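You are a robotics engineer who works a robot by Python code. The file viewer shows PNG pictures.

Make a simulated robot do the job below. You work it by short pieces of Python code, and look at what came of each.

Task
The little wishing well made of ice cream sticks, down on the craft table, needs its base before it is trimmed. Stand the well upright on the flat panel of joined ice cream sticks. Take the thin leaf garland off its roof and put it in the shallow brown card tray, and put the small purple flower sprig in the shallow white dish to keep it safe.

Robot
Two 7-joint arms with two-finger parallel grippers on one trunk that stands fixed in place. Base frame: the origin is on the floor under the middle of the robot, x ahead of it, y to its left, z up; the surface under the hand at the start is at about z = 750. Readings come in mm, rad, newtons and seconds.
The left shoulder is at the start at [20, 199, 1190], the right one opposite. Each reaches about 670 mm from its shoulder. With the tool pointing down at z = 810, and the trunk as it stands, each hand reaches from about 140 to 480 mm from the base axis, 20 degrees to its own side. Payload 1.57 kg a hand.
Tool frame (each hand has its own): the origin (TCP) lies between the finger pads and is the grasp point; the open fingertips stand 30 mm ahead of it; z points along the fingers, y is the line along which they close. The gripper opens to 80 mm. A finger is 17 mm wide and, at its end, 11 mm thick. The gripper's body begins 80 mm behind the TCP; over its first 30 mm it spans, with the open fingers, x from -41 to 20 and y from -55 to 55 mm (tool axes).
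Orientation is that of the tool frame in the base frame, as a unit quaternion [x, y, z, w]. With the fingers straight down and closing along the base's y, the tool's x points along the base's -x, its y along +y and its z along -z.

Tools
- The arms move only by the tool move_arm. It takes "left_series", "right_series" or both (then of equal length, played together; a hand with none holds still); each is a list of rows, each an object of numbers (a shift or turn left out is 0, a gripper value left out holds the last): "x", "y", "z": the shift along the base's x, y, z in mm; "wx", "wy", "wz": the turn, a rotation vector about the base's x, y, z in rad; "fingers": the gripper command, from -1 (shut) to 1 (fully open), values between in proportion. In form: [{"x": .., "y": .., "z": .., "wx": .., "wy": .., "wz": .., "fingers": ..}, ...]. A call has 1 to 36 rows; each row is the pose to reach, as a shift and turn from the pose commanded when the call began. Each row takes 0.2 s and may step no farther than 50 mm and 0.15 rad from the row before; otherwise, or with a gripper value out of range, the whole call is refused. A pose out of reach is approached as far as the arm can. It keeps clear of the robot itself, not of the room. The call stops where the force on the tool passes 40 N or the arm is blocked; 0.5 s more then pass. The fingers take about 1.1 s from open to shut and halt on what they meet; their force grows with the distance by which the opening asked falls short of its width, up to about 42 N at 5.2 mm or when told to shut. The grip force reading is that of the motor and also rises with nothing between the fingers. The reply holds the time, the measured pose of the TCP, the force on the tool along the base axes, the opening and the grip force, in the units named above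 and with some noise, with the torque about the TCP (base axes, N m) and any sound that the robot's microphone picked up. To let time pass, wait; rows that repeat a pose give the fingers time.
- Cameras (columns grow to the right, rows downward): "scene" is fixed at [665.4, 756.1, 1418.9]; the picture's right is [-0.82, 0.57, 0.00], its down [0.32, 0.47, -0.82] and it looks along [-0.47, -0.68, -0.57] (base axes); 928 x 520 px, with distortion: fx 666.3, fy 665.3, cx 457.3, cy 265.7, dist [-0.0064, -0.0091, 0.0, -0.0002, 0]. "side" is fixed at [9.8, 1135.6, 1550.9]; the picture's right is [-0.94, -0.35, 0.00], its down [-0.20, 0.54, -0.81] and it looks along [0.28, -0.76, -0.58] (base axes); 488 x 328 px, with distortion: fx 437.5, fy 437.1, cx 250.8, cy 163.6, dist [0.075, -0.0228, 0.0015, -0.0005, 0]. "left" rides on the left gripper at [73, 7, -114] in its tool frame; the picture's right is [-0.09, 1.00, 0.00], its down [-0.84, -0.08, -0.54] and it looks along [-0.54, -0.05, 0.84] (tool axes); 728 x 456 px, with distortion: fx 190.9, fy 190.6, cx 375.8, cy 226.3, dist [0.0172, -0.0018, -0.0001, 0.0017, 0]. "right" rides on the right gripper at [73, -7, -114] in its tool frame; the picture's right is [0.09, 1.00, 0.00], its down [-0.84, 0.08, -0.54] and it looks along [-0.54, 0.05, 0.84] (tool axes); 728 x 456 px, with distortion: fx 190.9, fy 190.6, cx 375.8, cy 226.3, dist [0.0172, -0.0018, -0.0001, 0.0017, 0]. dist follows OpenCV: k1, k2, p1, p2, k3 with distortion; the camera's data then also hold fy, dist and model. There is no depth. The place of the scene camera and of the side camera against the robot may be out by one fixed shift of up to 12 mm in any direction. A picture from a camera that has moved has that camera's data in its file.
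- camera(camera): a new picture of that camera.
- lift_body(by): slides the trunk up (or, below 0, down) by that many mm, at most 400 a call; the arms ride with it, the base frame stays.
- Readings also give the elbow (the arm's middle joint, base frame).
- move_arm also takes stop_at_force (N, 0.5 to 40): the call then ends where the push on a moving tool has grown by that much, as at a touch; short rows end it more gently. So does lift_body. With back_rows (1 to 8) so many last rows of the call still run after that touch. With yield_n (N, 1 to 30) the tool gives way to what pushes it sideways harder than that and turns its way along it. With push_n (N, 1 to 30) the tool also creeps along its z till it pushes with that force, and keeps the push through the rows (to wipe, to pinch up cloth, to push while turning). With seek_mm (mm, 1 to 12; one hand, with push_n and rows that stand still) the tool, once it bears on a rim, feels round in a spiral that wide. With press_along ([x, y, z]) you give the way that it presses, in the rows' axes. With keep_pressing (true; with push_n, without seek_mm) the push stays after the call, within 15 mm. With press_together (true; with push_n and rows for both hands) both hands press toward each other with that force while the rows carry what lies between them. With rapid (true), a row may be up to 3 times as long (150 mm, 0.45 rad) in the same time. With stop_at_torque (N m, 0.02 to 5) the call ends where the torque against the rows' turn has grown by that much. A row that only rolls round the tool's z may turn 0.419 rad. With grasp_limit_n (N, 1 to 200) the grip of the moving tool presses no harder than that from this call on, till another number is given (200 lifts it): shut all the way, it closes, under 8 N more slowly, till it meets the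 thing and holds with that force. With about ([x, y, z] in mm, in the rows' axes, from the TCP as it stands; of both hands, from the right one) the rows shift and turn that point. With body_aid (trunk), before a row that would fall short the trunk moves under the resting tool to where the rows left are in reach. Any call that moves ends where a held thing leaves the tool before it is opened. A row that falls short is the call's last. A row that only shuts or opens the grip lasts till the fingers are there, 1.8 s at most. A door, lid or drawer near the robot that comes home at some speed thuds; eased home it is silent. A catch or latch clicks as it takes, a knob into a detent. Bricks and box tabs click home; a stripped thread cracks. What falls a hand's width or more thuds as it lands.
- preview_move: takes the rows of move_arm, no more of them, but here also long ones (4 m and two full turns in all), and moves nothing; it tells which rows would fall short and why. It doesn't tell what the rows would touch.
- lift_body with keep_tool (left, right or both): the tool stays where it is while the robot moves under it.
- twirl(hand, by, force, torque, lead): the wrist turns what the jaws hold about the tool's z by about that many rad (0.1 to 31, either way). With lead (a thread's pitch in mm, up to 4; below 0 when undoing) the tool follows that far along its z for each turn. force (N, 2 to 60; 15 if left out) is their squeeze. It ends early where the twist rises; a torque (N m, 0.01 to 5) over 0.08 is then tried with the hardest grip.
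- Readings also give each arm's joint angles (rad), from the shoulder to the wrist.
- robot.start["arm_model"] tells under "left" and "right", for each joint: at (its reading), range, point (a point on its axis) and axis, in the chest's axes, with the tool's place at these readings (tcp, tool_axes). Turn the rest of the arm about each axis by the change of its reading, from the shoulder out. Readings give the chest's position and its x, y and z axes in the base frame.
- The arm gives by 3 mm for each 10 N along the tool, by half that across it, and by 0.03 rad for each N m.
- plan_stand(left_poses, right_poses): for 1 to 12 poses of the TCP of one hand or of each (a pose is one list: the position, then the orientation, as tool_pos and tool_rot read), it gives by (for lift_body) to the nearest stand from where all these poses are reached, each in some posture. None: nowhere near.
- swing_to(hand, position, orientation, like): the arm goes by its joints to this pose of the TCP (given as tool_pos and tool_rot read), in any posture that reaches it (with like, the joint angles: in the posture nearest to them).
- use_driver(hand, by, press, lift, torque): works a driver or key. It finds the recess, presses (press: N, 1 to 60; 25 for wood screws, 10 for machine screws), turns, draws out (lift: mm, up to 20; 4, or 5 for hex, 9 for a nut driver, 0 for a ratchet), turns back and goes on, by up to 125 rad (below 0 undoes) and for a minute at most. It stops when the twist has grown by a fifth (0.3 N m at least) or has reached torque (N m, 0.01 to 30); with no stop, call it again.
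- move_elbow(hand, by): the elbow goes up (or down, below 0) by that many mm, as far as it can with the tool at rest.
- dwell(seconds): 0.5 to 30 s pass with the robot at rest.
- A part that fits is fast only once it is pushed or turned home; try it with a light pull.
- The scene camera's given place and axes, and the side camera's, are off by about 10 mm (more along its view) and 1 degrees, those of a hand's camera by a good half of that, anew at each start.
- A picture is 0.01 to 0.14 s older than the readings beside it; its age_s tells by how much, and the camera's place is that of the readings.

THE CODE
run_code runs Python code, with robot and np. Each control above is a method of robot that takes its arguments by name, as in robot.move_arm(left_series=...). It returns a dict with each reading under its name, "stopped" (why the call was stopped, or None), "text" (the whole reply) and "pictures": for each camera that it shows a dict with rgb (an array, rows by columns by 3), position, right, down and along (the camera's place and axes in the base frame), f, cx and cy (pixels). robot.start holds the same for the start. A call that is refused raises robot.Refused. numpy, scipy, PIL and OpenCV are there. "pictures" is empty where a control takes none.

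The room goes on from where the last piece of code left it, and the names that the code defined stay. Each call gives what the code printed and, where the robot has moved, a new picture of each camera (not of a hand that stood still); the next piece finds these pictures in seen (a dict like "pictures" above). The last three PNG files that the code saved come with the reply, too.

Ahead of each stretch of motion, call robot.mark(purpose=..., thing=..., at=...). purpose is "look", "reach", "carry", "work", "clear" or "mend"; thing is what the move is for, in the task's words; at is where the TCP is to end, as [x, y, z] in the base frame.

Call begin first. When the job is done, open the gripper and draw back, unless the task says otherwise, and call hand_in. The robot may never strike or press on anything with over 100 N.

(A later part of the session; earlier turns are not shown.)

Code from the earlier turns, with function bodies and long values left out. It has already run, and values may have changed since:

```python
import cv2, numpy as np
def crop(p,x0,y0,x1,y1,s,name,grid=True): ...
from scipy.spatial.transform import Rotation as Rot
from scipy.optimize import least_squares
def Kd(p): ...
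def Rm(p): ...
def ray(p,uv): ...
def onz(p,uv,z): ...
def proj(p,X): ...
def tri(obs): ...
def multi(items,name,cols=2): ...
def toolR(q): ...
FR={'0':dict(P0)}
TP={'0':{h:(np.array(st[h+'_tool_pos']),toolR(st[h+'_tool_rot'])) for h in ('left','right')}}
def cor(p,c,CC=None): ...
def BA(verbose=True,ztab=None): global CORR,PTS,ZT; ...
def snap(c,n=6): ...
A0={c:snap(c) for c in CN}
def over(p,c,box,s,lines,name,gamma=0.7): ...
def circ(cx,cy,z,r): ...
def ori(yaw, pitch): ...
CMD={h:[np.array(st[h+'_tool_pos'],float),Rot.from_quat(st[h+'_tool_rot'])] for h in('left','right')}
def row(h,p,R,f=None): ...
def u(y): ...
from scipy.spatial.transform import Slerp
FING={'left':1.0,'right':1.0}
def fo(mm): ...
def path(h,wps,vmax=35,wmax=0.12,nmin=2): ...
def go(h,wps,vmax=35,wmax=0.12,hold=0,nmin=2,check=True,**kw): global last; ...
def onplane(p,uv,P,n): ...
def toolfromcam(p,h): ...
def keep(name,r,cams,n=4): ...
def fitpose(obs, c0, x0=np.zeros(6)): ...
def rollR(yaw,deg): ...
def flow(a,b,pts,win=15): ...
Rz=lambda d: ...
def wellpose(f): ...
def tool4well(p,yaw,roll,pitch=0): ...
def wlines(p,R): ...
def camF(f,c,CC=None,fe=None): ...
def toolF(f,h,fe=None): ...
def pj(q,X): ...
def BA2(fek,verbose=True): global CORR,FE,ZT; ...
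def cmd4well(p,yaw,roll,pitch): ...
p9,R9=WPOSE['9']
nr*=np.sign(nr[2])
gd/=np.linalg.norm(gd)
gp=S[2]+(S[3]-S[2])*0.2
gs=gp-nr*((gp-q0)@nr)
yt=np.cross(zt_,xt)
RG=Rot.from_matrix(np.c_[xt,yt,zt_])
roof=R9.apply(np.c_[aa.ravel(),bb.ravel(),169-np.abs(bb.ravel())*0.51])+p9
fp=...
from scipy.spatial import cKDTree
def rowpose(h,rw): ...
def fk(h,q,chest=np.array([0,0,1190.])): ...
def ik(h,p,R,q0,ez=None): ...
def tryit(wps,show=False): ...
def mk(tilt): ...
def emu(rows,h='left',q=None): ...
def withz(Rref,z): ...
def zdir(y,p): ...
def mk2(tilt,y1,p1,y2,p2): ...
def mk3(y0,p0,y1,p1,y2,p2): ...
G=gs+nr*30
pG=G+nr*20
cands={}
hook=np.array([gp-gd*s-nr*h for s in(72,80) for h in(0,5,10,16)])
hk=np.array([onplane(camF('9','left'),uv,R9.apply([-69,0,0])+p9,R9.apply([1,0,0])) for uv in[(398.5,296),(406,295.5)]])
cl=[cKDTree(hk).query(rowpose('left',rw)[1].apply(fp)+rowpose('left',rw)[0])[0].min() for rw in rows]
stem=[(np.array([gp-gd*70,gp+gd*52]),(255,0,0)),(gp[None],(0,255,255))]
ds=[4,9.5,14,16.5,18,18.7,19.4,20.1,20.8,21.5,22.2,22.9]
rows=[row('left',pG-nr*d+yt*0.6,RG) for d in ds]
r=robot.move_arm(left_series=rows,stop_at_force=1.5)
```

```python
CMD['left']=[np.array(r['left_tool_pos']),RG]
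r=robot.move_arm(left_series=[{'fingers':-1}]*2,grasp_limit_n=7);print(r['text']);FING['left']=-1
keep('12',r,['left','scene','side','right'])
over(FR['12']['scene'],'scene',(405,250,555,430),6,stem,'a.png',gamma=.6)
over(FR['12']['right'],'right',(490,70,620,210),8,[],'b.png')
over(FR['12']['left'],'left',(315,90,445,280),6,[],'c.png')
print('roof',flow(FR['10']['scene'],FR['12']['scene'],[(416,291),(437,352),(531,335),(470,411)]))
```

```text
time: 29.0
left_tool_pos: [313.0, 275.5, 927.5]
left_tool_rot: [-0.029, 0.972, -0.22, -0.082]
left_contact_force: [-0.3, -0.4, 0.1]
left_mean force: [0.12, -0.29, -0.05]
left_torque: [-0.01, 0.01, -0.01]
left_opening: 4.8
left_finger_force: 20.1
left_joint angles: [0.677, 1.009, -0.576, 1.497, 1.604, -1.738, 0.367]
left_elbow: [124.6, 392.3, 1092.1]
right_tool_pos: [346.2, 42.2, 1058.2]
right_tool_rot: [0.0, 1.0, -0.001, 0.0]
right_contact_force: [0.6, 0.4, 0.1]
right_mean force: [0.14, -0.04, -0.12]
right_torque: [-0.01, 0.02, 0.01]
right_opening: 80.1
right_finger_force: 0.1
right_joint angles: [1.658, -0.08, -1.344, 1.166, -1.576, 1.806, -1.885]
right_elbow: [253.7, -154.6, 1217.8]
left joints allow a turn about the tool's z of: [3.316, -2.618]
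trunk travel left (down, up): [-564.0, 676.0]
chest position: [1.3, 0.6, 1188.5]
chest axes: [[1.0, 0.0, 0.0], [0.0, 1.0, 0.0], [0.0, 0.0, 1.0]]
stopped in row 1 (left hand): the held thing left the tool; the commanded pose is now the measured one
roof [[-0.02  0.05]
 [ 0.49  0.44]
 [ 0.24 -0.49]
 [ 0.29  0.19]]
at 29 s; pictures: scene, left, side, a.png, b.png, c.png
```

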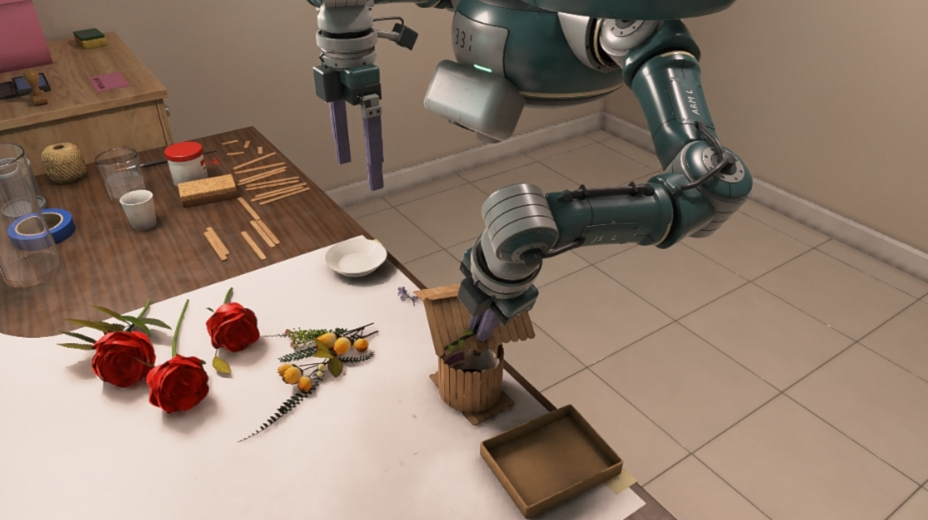

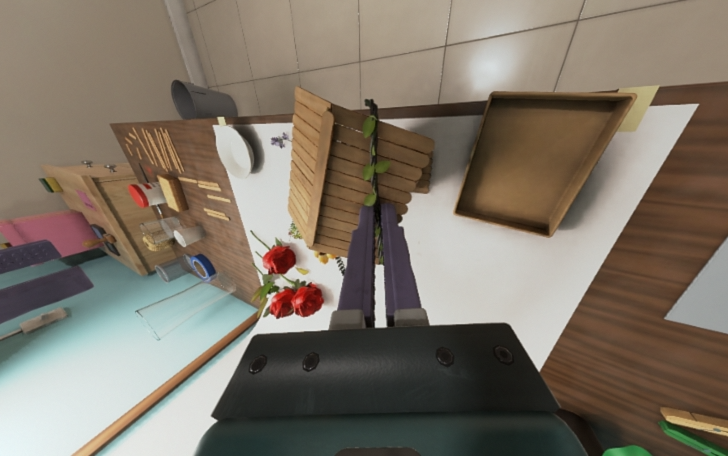

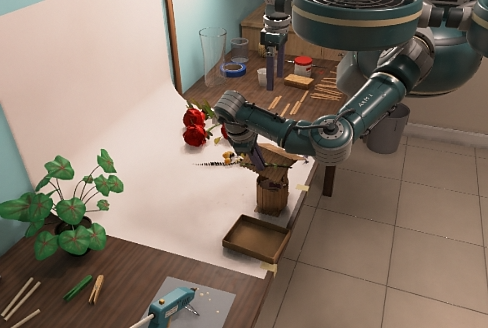

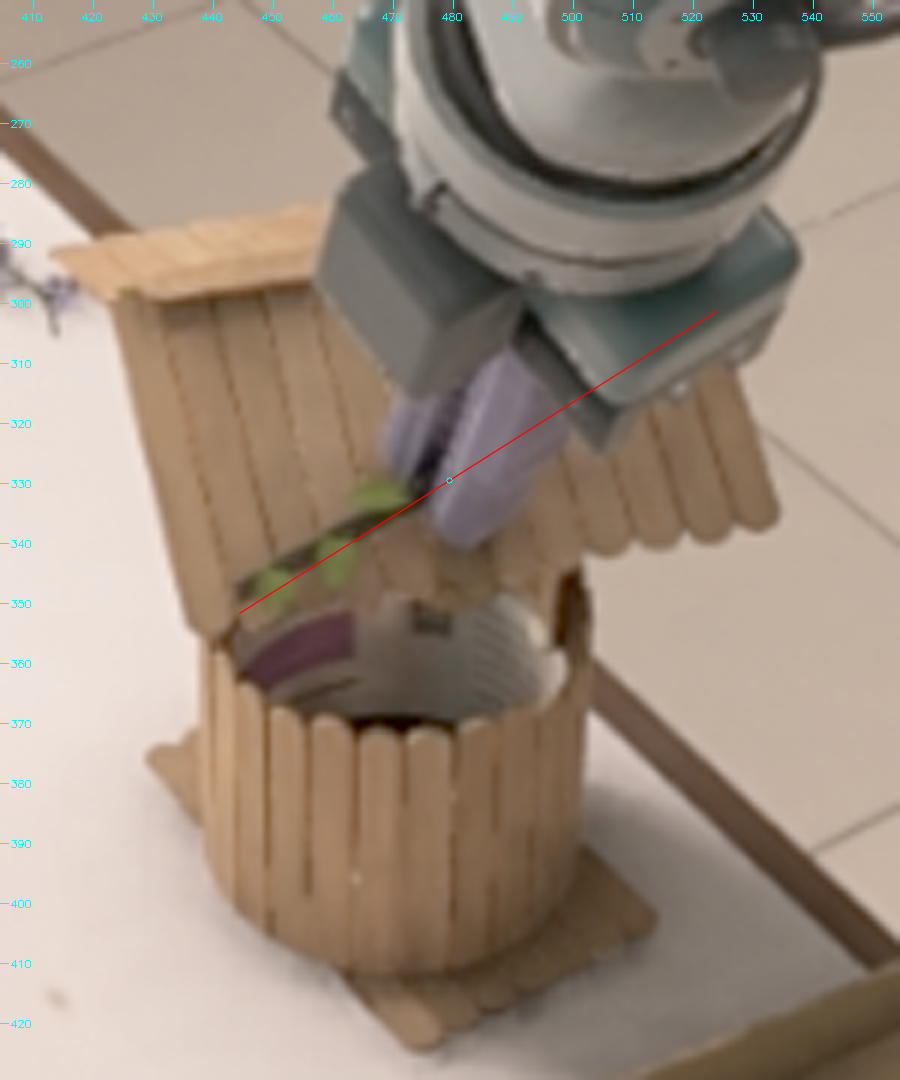

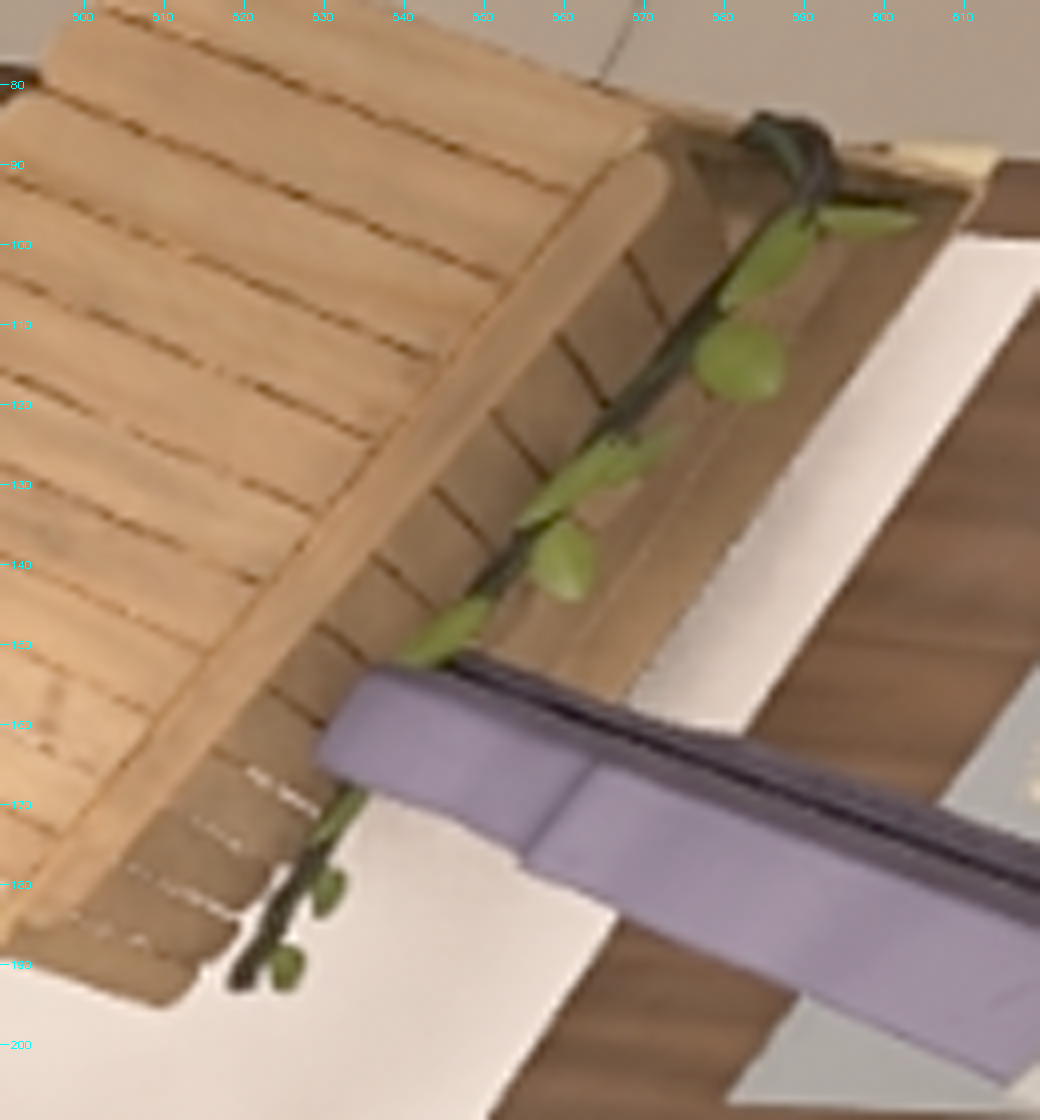

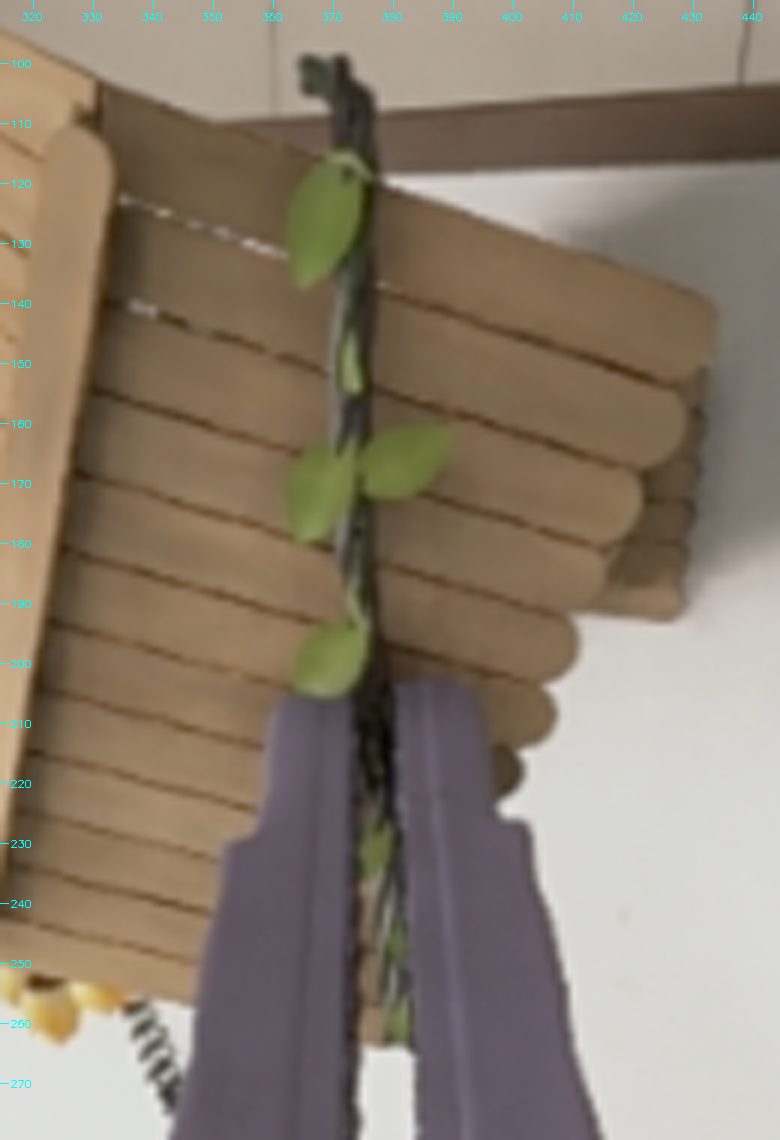

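```python
cl_,cr_,cs_=camF('12','left'),camF('12','right'),camF('12','scene');t12,R12=TP['12']['left']
for nm,o in dict(hook=[(cl_,(368,101)),(cr_,(583,86))],bend=[(cl_,(373.5,106)),(cr_,(592.5,89))],far=[(cr_,(519.3,192.7)),(cs_,(444,349)),(cl_,(380,264))]).items():
    X,e=tri(o);print(nm,R12.T@(X-t12),e)
T=np.array([PTS[k] for k in('tray_nr','tray_nl','tray_fl','tray_fr')]);print(T)
ta=(T[3]-T[0]+T[2]-T[1])/2;tb=(T[1]-T[0]+T[2]-T[3])/2;print(np.linalg.norm(ta),np.linalg.norm(tb),np.degrees(np.arctan2(ta[1],ta[0])))
over(FR['12']['left'],'left',(440,75,660,250),5,[(np.vstack([T,T[0]]),(255,0,0)),(np.vstack([T,T[0]])*[1,1,0]+[0,0,753],(0,255,0))],'c.png')
```

```text
hook [78.06  0.11 32.2 ] [array([0.1, 1.5]), array([ 0.6, -0.9])]
bend [75.87  3.46 23.67] [array([0. , 0.4]), array([ 0.1, -0.2])]
far [-53.36  -2.67  22.19] [array([0.3, 0.3]), array([0.1, 0.4]), array([-0.6, -0.5])]
[[207.59 329.83 771.32]
 [217.63 436.46 772.94]
 [355.01 423.44 772.91]
 [344.09 316.78 773.05]]
137.55845397966496 107.16117255336592 -5.439335976280046
at 29 s; pictures: c.png
```

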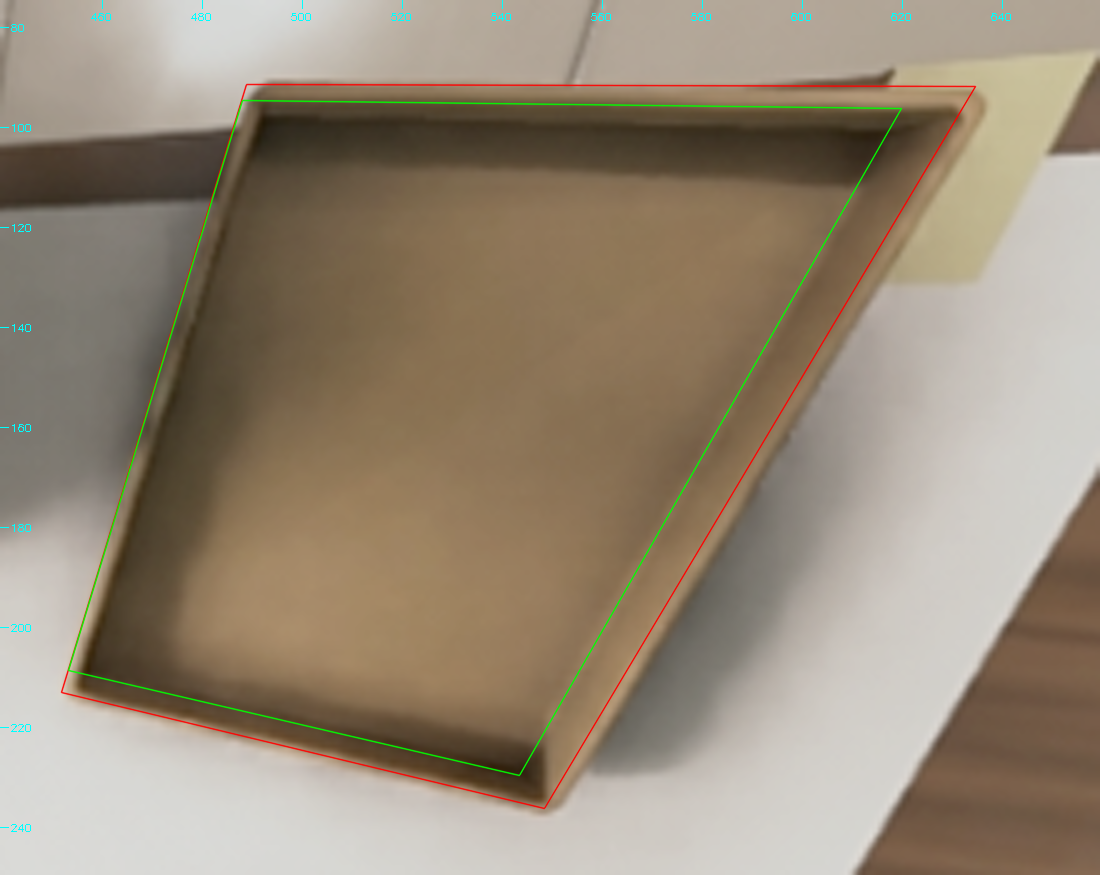

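```python
CMD['left']=[np.array(r['left_tool_pos']),Rot.from_quat(r['left_tool_rot'])]
p0,R0=CMD['left'];tc=T.mean(0)
YT=32.5
Rt=rollR(YT,-5)*ori(YT,90);gc=np.array([13,0.3,24])
def trayp(z): 
    p=tc-Rt.apply(gc);p[2]=z;return p
sl=Slerp([0,1],Rot.concatenate([R0,Rt]))
wps=[(p0+nr*20,R0,-1),([308,345,935],sl(0.45),-1),(trayp(872),sl(0.92),-1),(trayp(812),Rt,-1)]
rows,_=path('left',wps,25,0.09)
gpts=np.array([[x,0,26] for x in range(-55,82,6)]+[[79,0,35]])
body=np.array([[x,y,z] for x in(-41,-10,20) for y in(-55,-25,0,25,55) for z in(-80,-110)]+[[x,y,z] for x in(55,75,95) for y in(-15,7,29) for z in(-95,-114,-135)])
for rw in rows:
    p,R=rowpose('left',rw);print(p,cKDTree(roof).query(R.apply(gpts)+p)[0].min().round(),cKDTree(roof).query(R.apply(body)+p)[0].min().round())
assert cKDTree(roof).query(Rt.apply(body)+trayp(790))[0].min()>12
robot.mark(purpose='carry',thing='leaf garland into the brown card tray',at=trayp(790).tolist())
r=go('left',wps,vmax=25,wmax=0.09,grasp_limit_n=18)
keep('13',r,['left','scene','side','right'])
TL=[(np.vstack([T,T[0]]),(255,0,0))]
over(FR['13']['scene'],'scene',(470,380,640,520),7,TL,'a.png',gamma=.6)
over(FR['13']['left'],'left',(250,50,500,300),4,TL,'c.png')
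```

```text
[313.91 277.22 932.8 ] 8.0 115.0
[315.89 283.19 945.05] 15.0 128.0
[315.14 297.85 944.46] 19.0 132.0
[312.37 320.5  941.21] 26.0 134.0
[308.73 341.62 936.16] 30.0 134.0
[303.62 358.65 925.56] 33.0 128.0
[296.37 374.93 904.32] 44.0 111.0
[291.43 384.5  879.18] 61.0 88.0
[291.08 385.13 854.52] 78.0 66.0
[291.08 385.13 831.62] 97.0 51.0
[291.08 385.13 816.99] 111.0 45.0
[291.08 385.13 812.  ] 115.0 44.0
12 rows; target [291.08 385.13 812.  ]
time: 31.9
left_tool_pos: [292.3, 383.9, 810.2]
left_tool_rot: [-0.277, 0.96, -0.042, 0.012]
left_contact_force: [-0.1, -0.2, -0.2]
left_torque: [0.0, 0.03, -0.01]
left_opening: 4.2
left_finger_force: 18.2
left_joint angles: [0.305, 1.164, -0.62, 1.503, 1.255, -1.223, 0.717]
left_elbow: [71.3, 415.9, 1090.2]
left joints allow a turn about the tool's z of: [3.665, -2.269]
trunk travel left (down, up): [-564.0, 676.0]
chest position: [1.3, 0.6, 1188.5]
at 32 s; pictures: scene, left, side, a.png, c.png
```

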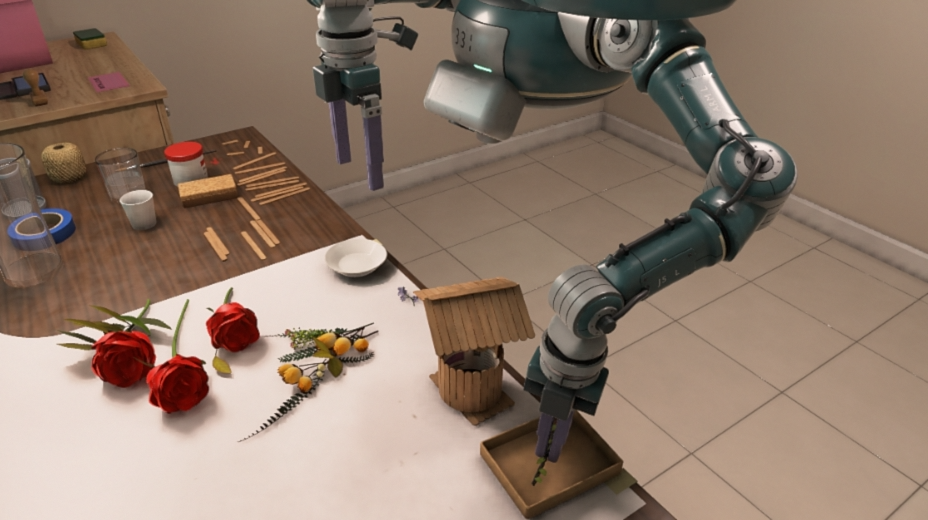

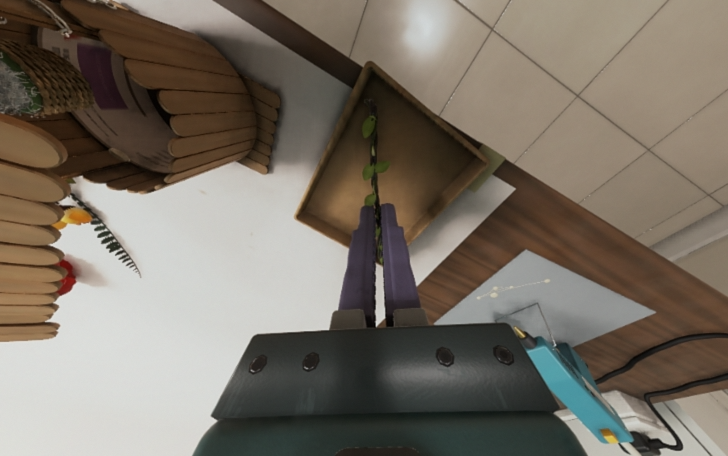

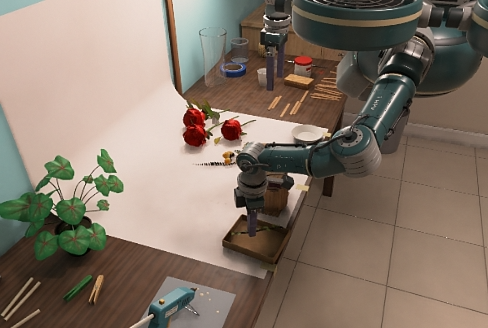

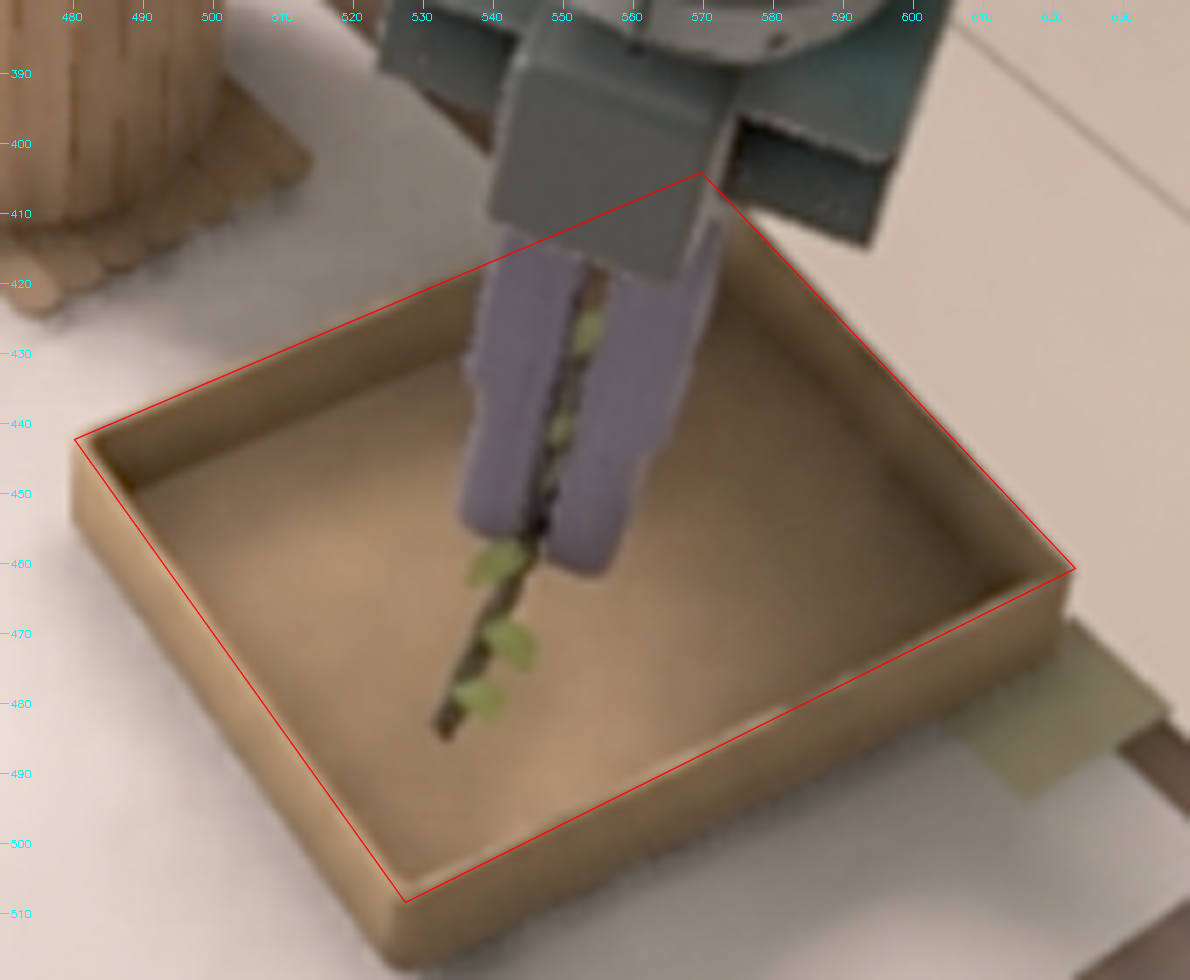

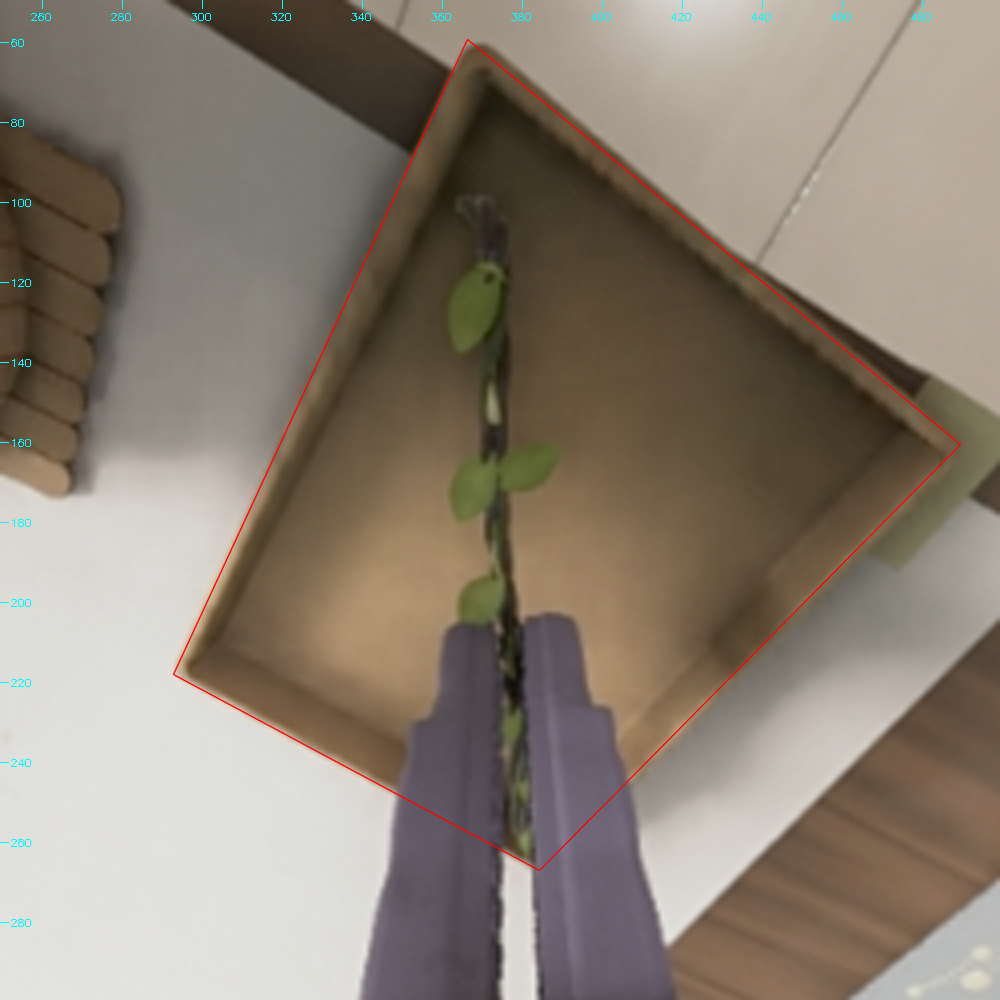

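```python
Rt2=rollR(YT,-4)*ori(YT,93);sl=Slerp([0,1],Rot.concatenate([Rt,Rt2]))
rows=[]
for z,f in zip([807,802,797,793,790,788.2,787],[.2,.45,.7,.9,1,1,1]):
    R=sl(f);p=tc-R.apply(gc)+[-0.7,1,0];p[2]=z;rows.append(row('left',p,R))
robot.mark(purpose='carry',thing='leaf garland into the brown card tray',at=p.tolist())
r=robot.move_arm(left_series=rows,stop_at_force=2);print(r['left_tool_pos'],r['left_contact_force'],r['stopped'])
assert r['left_tool_pos'][2]<792
CMD['left']=[np.array(r['left_tool_pos']) if r['stopped'] else p,Rt2]
robot.mark(purpose='clear',thing='leaf garland',at=[270,425,930])
r=robot.move_arm(left_series=[{'fingers':fo(30)}]);FING['left']=fo(30);print(r['left_opening'],r['stopped'],r['text'][-200:])
keep('14',r,['left','scene','side','right'])
over(FR['14']['scene'],'scene',(470,380,640,520),6,[],'a.png',gamma=.6)
over(FR['14']['left'],'left',(250,30,530,310),3,[],'b.png',gamma=.6)
multi([(FR['14']['right'],328,76,372,112,15),(A0['scene'],388,278,432,314,15),(FR['7']['left'],186,150,230,186,15),(FR['11']['left'],260,124,304,160,15),(A0['left'],150,146,194,182,15),(FR['14']['side'],284,140,328,176,15)],'c.png')
```

```text
[292.5, 385.9, 785.3] [-0.9, -0.5, -0.1] None
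30.2 None ow a turn about the tool's z of: [3.665, -2.443]
trunk travel left (down, up): [-564.0, 676.0]
chest position: [1.4, 0.6, 1188.5]
chest axes: [[1.0, 0.0, 0.0001], [0.0, 1.0, 0.0], [-0.0001, 0.0, 1.0]]
at 35 s; pictures: scene, left, side, a.png, b.png, c.png
```

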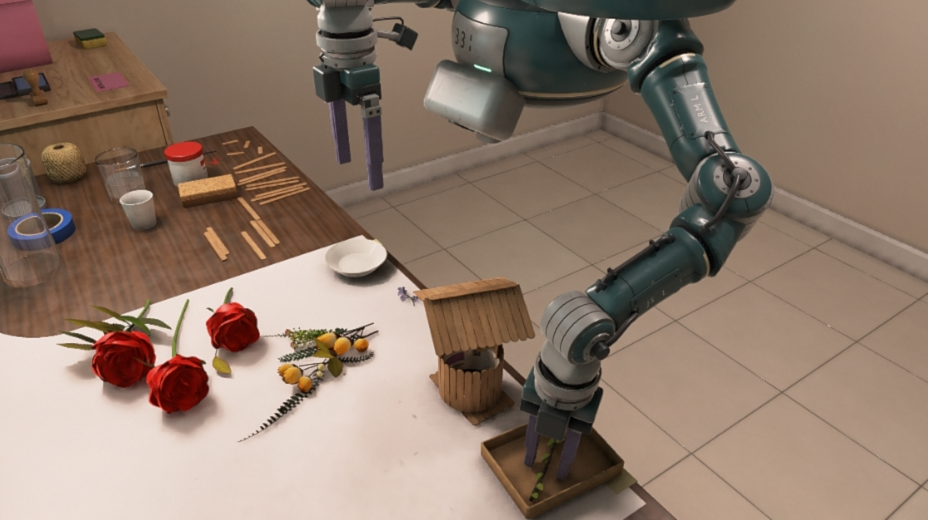

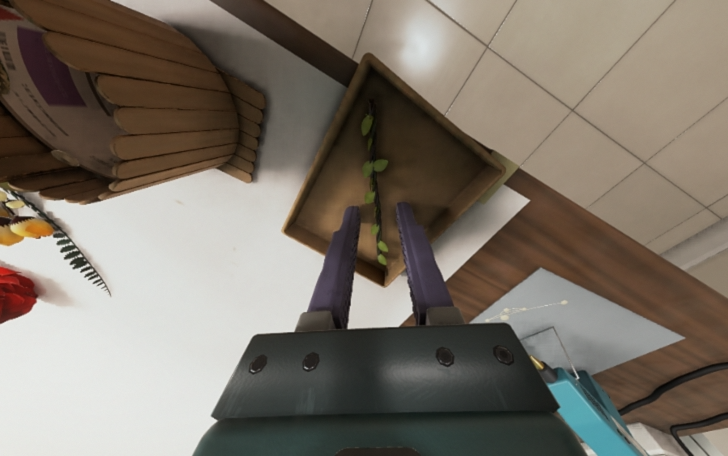

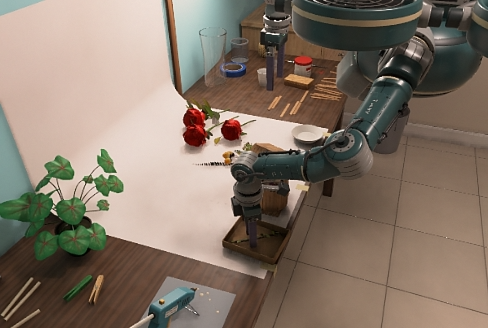

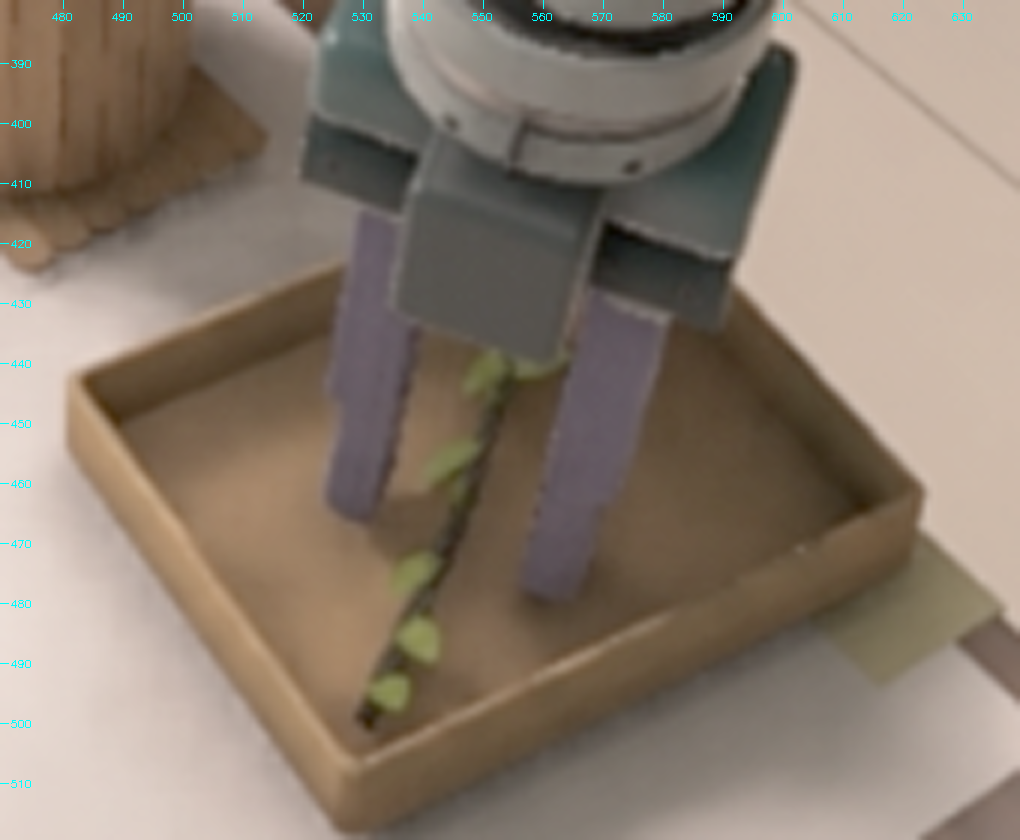

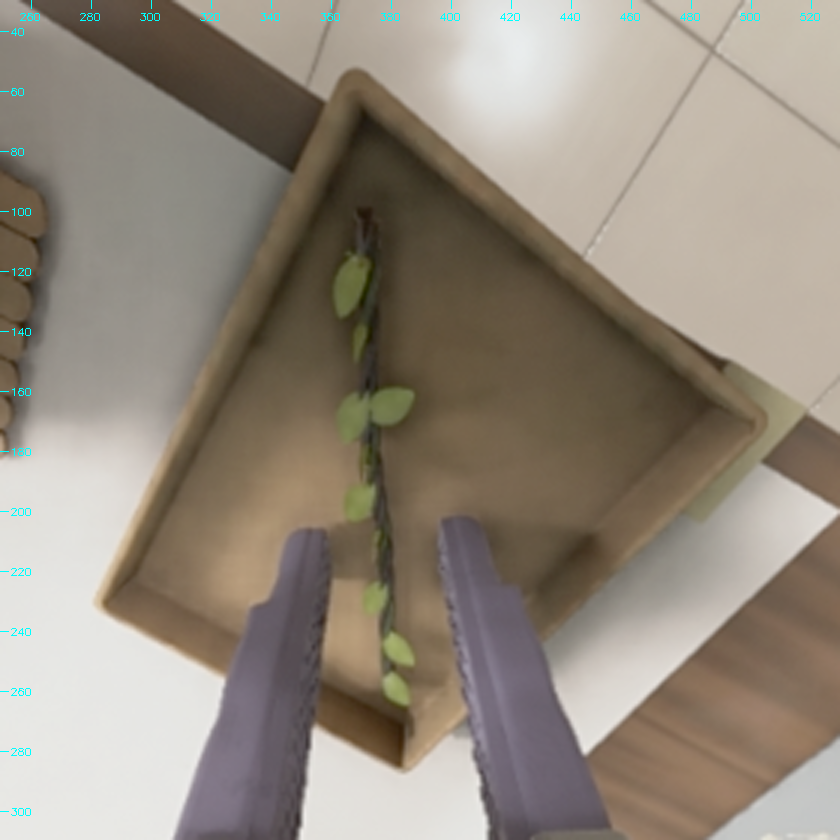

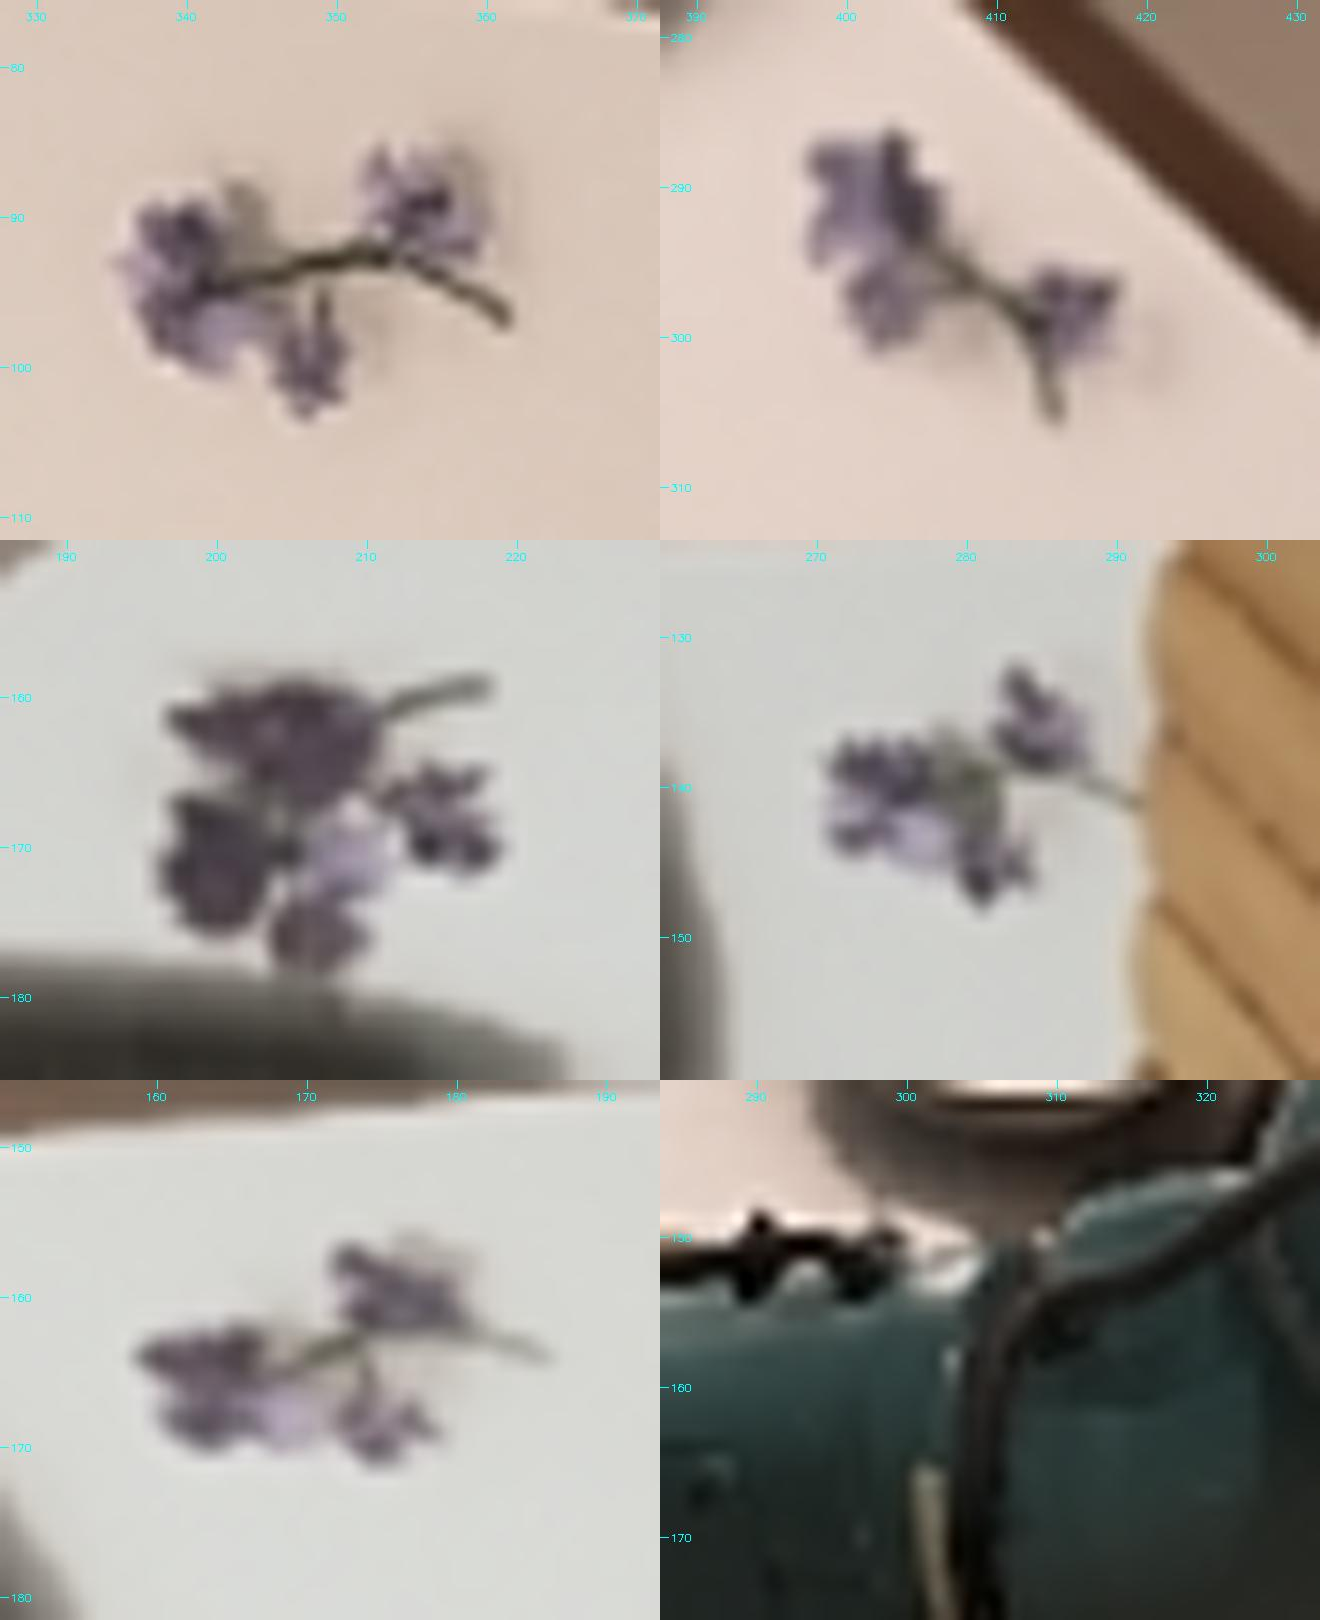

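```python
cr_,cs_,c7,c0=camF('14','right'),camF('0','scene'),camF('7','left'),camF('0','left')
SP={}
for nm,o in dict(A=[(355.5,89.5),(414.7,298.3),(204.5,163),(176.5,160)],B=[(348,100),(402.5,297.7),(215.5,168),(175,168.5)],C1=[(339.5,91.3),(403.7,290.5),(200,171),(163,164)],C2=[(339,97),(400,289),(206.7,176),(163.3,168)],C3=[(342.5,98),(400,292.8),(208.5,171),(168.5,168)],J=[(349,93),(408.5,296.5),None,(173.3,163)],bend=[(353.5,92.7),(412.5,299.3),None,None],end=[(361.5,97),(413.9,305.6),(218.2,159.3),(186,164)]).items():
    X,e=tri([(c,uv) for c,uv in zip((cr_,cs_,c7,c0),o) if uv]);SP[nm]=X;print(nm,X,np.abs(e).max())
cr0=camF('0','right')
rim=[(cr0,uv) for uv in[(264,64.2),(285,73),(298.5,92),(304,112),(297,131),(283,138),(262,131),(246,114),(239.5,88),(247,70.5)]]+[(cs_,uv) for uv in[(325,257),(332,268),(354,273),(375,267.5),(386.7,253.5),(380,243)]]+[(c7,uv) for uv in[(144.3,203.7),(180,209),(205,208),(229,199.5),(200,195.3),(165,197.8)]]
s=least_squares(lambda x:[np.linalg.norm(onz(c,uv,x[2])[:2]-x[:2])-x[3] for c,uv in rim],[285,-160,778,60],loss='soft_l1');dish=s.x;print('dish',dish,s.fun.round(1))
fl=[(cr0,uv) for uv in[(273,83),(258,98),(263,114),(281,124.5),(293,117)]]+[(cs_,uv) for uv in[(338.3,263),(345,255.3),(358,252.3)]]
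s=least_squares(lambda x:[np.linalg.norm(onz(c,uv,x[0])[:2]-dish[:2])-x[1] for c,uv in fl],[757,35]);print('floor',s.x,s.fun.round(1));dfloor=s.x[0]
print(r['right_tool_pos'],r['right_joint angles'])
for yaw in(90,-90,80):
    R=ori(yaw,90)
    print(yaw,robot.preview_move(right_series=[row('right',[254,-15,825],R),row('right',[254,-15,783],R),row('right',[270,-90,835],R),row('right',[dish[0],dish[1],790],R)])['text'][:250])
```

```text
A [248.63  -0.08 755.51] 0.7
B [264.97 -12.83 755.77] 0.5
C1 [253.83 -27.96 757.32] 0.5
C2 [260.92 -28.03 762.85] 0.4
C3 [262.49 -23.53 757.5 ] 0.7
J [254.27 -11.47 754.04] 0.4
bend [252.34  -3.33 753.08] 0.3
end [258.24  11.41 752.4 ] 0.3
dish [ 283.   -140.74  777.1    53.52] [-0.2  0.1 -1.7 -0.5 -1.1 -0.6 -1.5 -0.4 -0.4 -0.6  0.4  0.8  2.   0.3 -0.5 -0.2  0.2  1.4  9.  -1.1  3.3  1.5]
floor [761.43  31.77] [-0.7 -0.3  0.8 -0.2 -0.3  0.9  0.5 -0.7]
[346.3, 42.2, 1058.2] [1.658, -0.08, -1.344, 1.166, -1.576, 1.806, -1.885]
90 right hand would fall short: row 3, 4 (row 3: the arm would meet the robot's body; short by 22.0 mm and 0.0 rad; another posture of the arm reaches the last pose; with body_aid the robot looks for a place from which the rows are in reach)
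-90 every row is in reach
80 every row is in reach
at 35 s; pictures: scene, side
```

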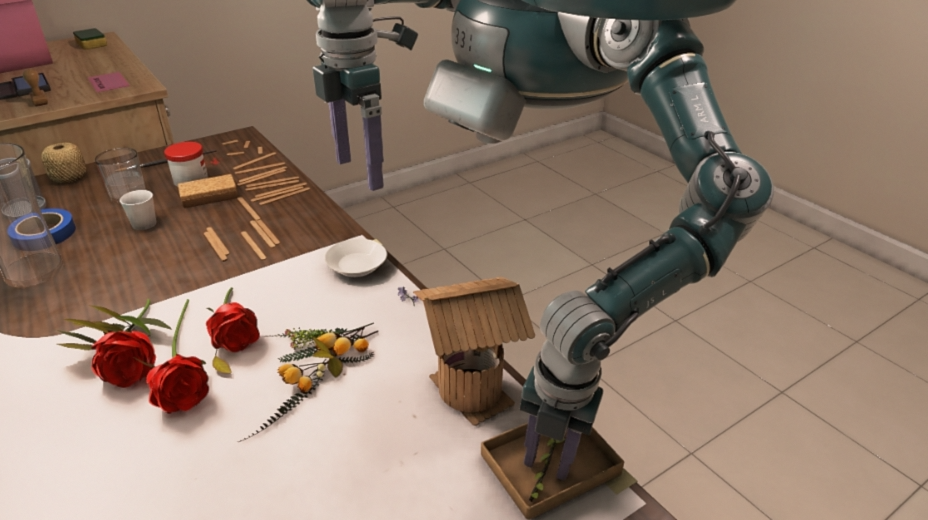

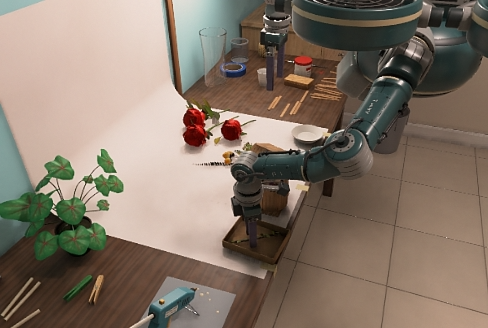

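```python
p0,R0=CMD['left']
robot.mark(purpose='clear',thing='leaf garland',at=[270,425,930])
r=go('left',[(p0+[0,3,40],R0,fo(30)),([270,425,930],ori(25,88),1)],vmax=32)
YS=-72;RS=ori(YS,90);sg=(SP['C1']+SP['C3'])/2+u(YS)*2
preS=np.r_[sg[:2],818]
wps=[(np.r_[sg[:2]+[8,5],870],ori(YS+8,90),fo(42)),(preS,RS,fo(38))]
rows,_=path('right',wps,35,0.125)
t=robot.preview_move(right_series=rows+[row('right',np.r_[sg[:2],783],RS),row('right',[270,-80,835],RS),row('right',[dish[0],dish[1]-13,788],RS),row('right',[dish[0],dish[1]-13,920],RS)])['text'];print(t)
assert 'every row' in t
robot.mark(purpose='reach',thing='purple flower sprig',at=np.r_[sg[:2],783].tolist())
r=go('right',wps,35,0.125)
keep('15',r,['left','scene','side','right'])
spl=[(v[None],(255,0,0)) for v in SP.values()]
over(FR['15']['right'],'right',(320,130,440,250),9,spl,'a.png')
over(FR['15']['scene'],'scene',(370,240,450,320),10,spl,'b.png')
over(FR['15']['scene'],'scene',(470,380,640,520),6,[],'c.png',gamma=.6)
```

```text
8 rows; target [270. 425. 930.]
time: 36.9
left_tool_pos: [270.9, 425.3, 929.2]
left_tool_rot: [-0.218, 0.976, 0.003, 0.015]
left_contact_force: [-0.6, -0.5, -0.1]
left_torque: [0.0, -0.01, -0.01]
left_opening: 77.5
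left_finger_force: 0.2
left_joint angles: [0.321, 1.55, -0.506, 1.745, 1.499, -1.37, 0.632]
left_elbow: [46.5, 438.2, 1181.3]
left joints allow a turn about the tool's z of: [3.491, -2.269]
trunk travel left (down, up): [-564.0, 676.0]
chest position: [1.3, 0.6, 1188.5]
every row is in reach
13 rows; target [258.78 -27.65 818.  ]
time: 39.9
right_tool_pos: [258.5, -28.0, 816.6]
right_tool_rot: [0.588, 0.809, -0.002, 0.0]
right_contact_force: [0.0, 0.8, -0.7]
right_torque: [-0.01, -0.01, 0.01]
right_opening: 39.1
right_finger_force: 0.0
right_joint angles: [1.087, 0.283, -1.71, 1.738, -2.08, 1.398, -0.353]
right_elbow: [226.6, -241.0, 1076.9]
right joints allow a turn about the tool's z of: [4.014, -2.793]
trunk travel left (down, up): [-564.0, 676.0]
chest position: [0.7, 0.2, 1192.0]
at 40 s; pictures: scene, right, left, side, a.png, b.png, c.png
```

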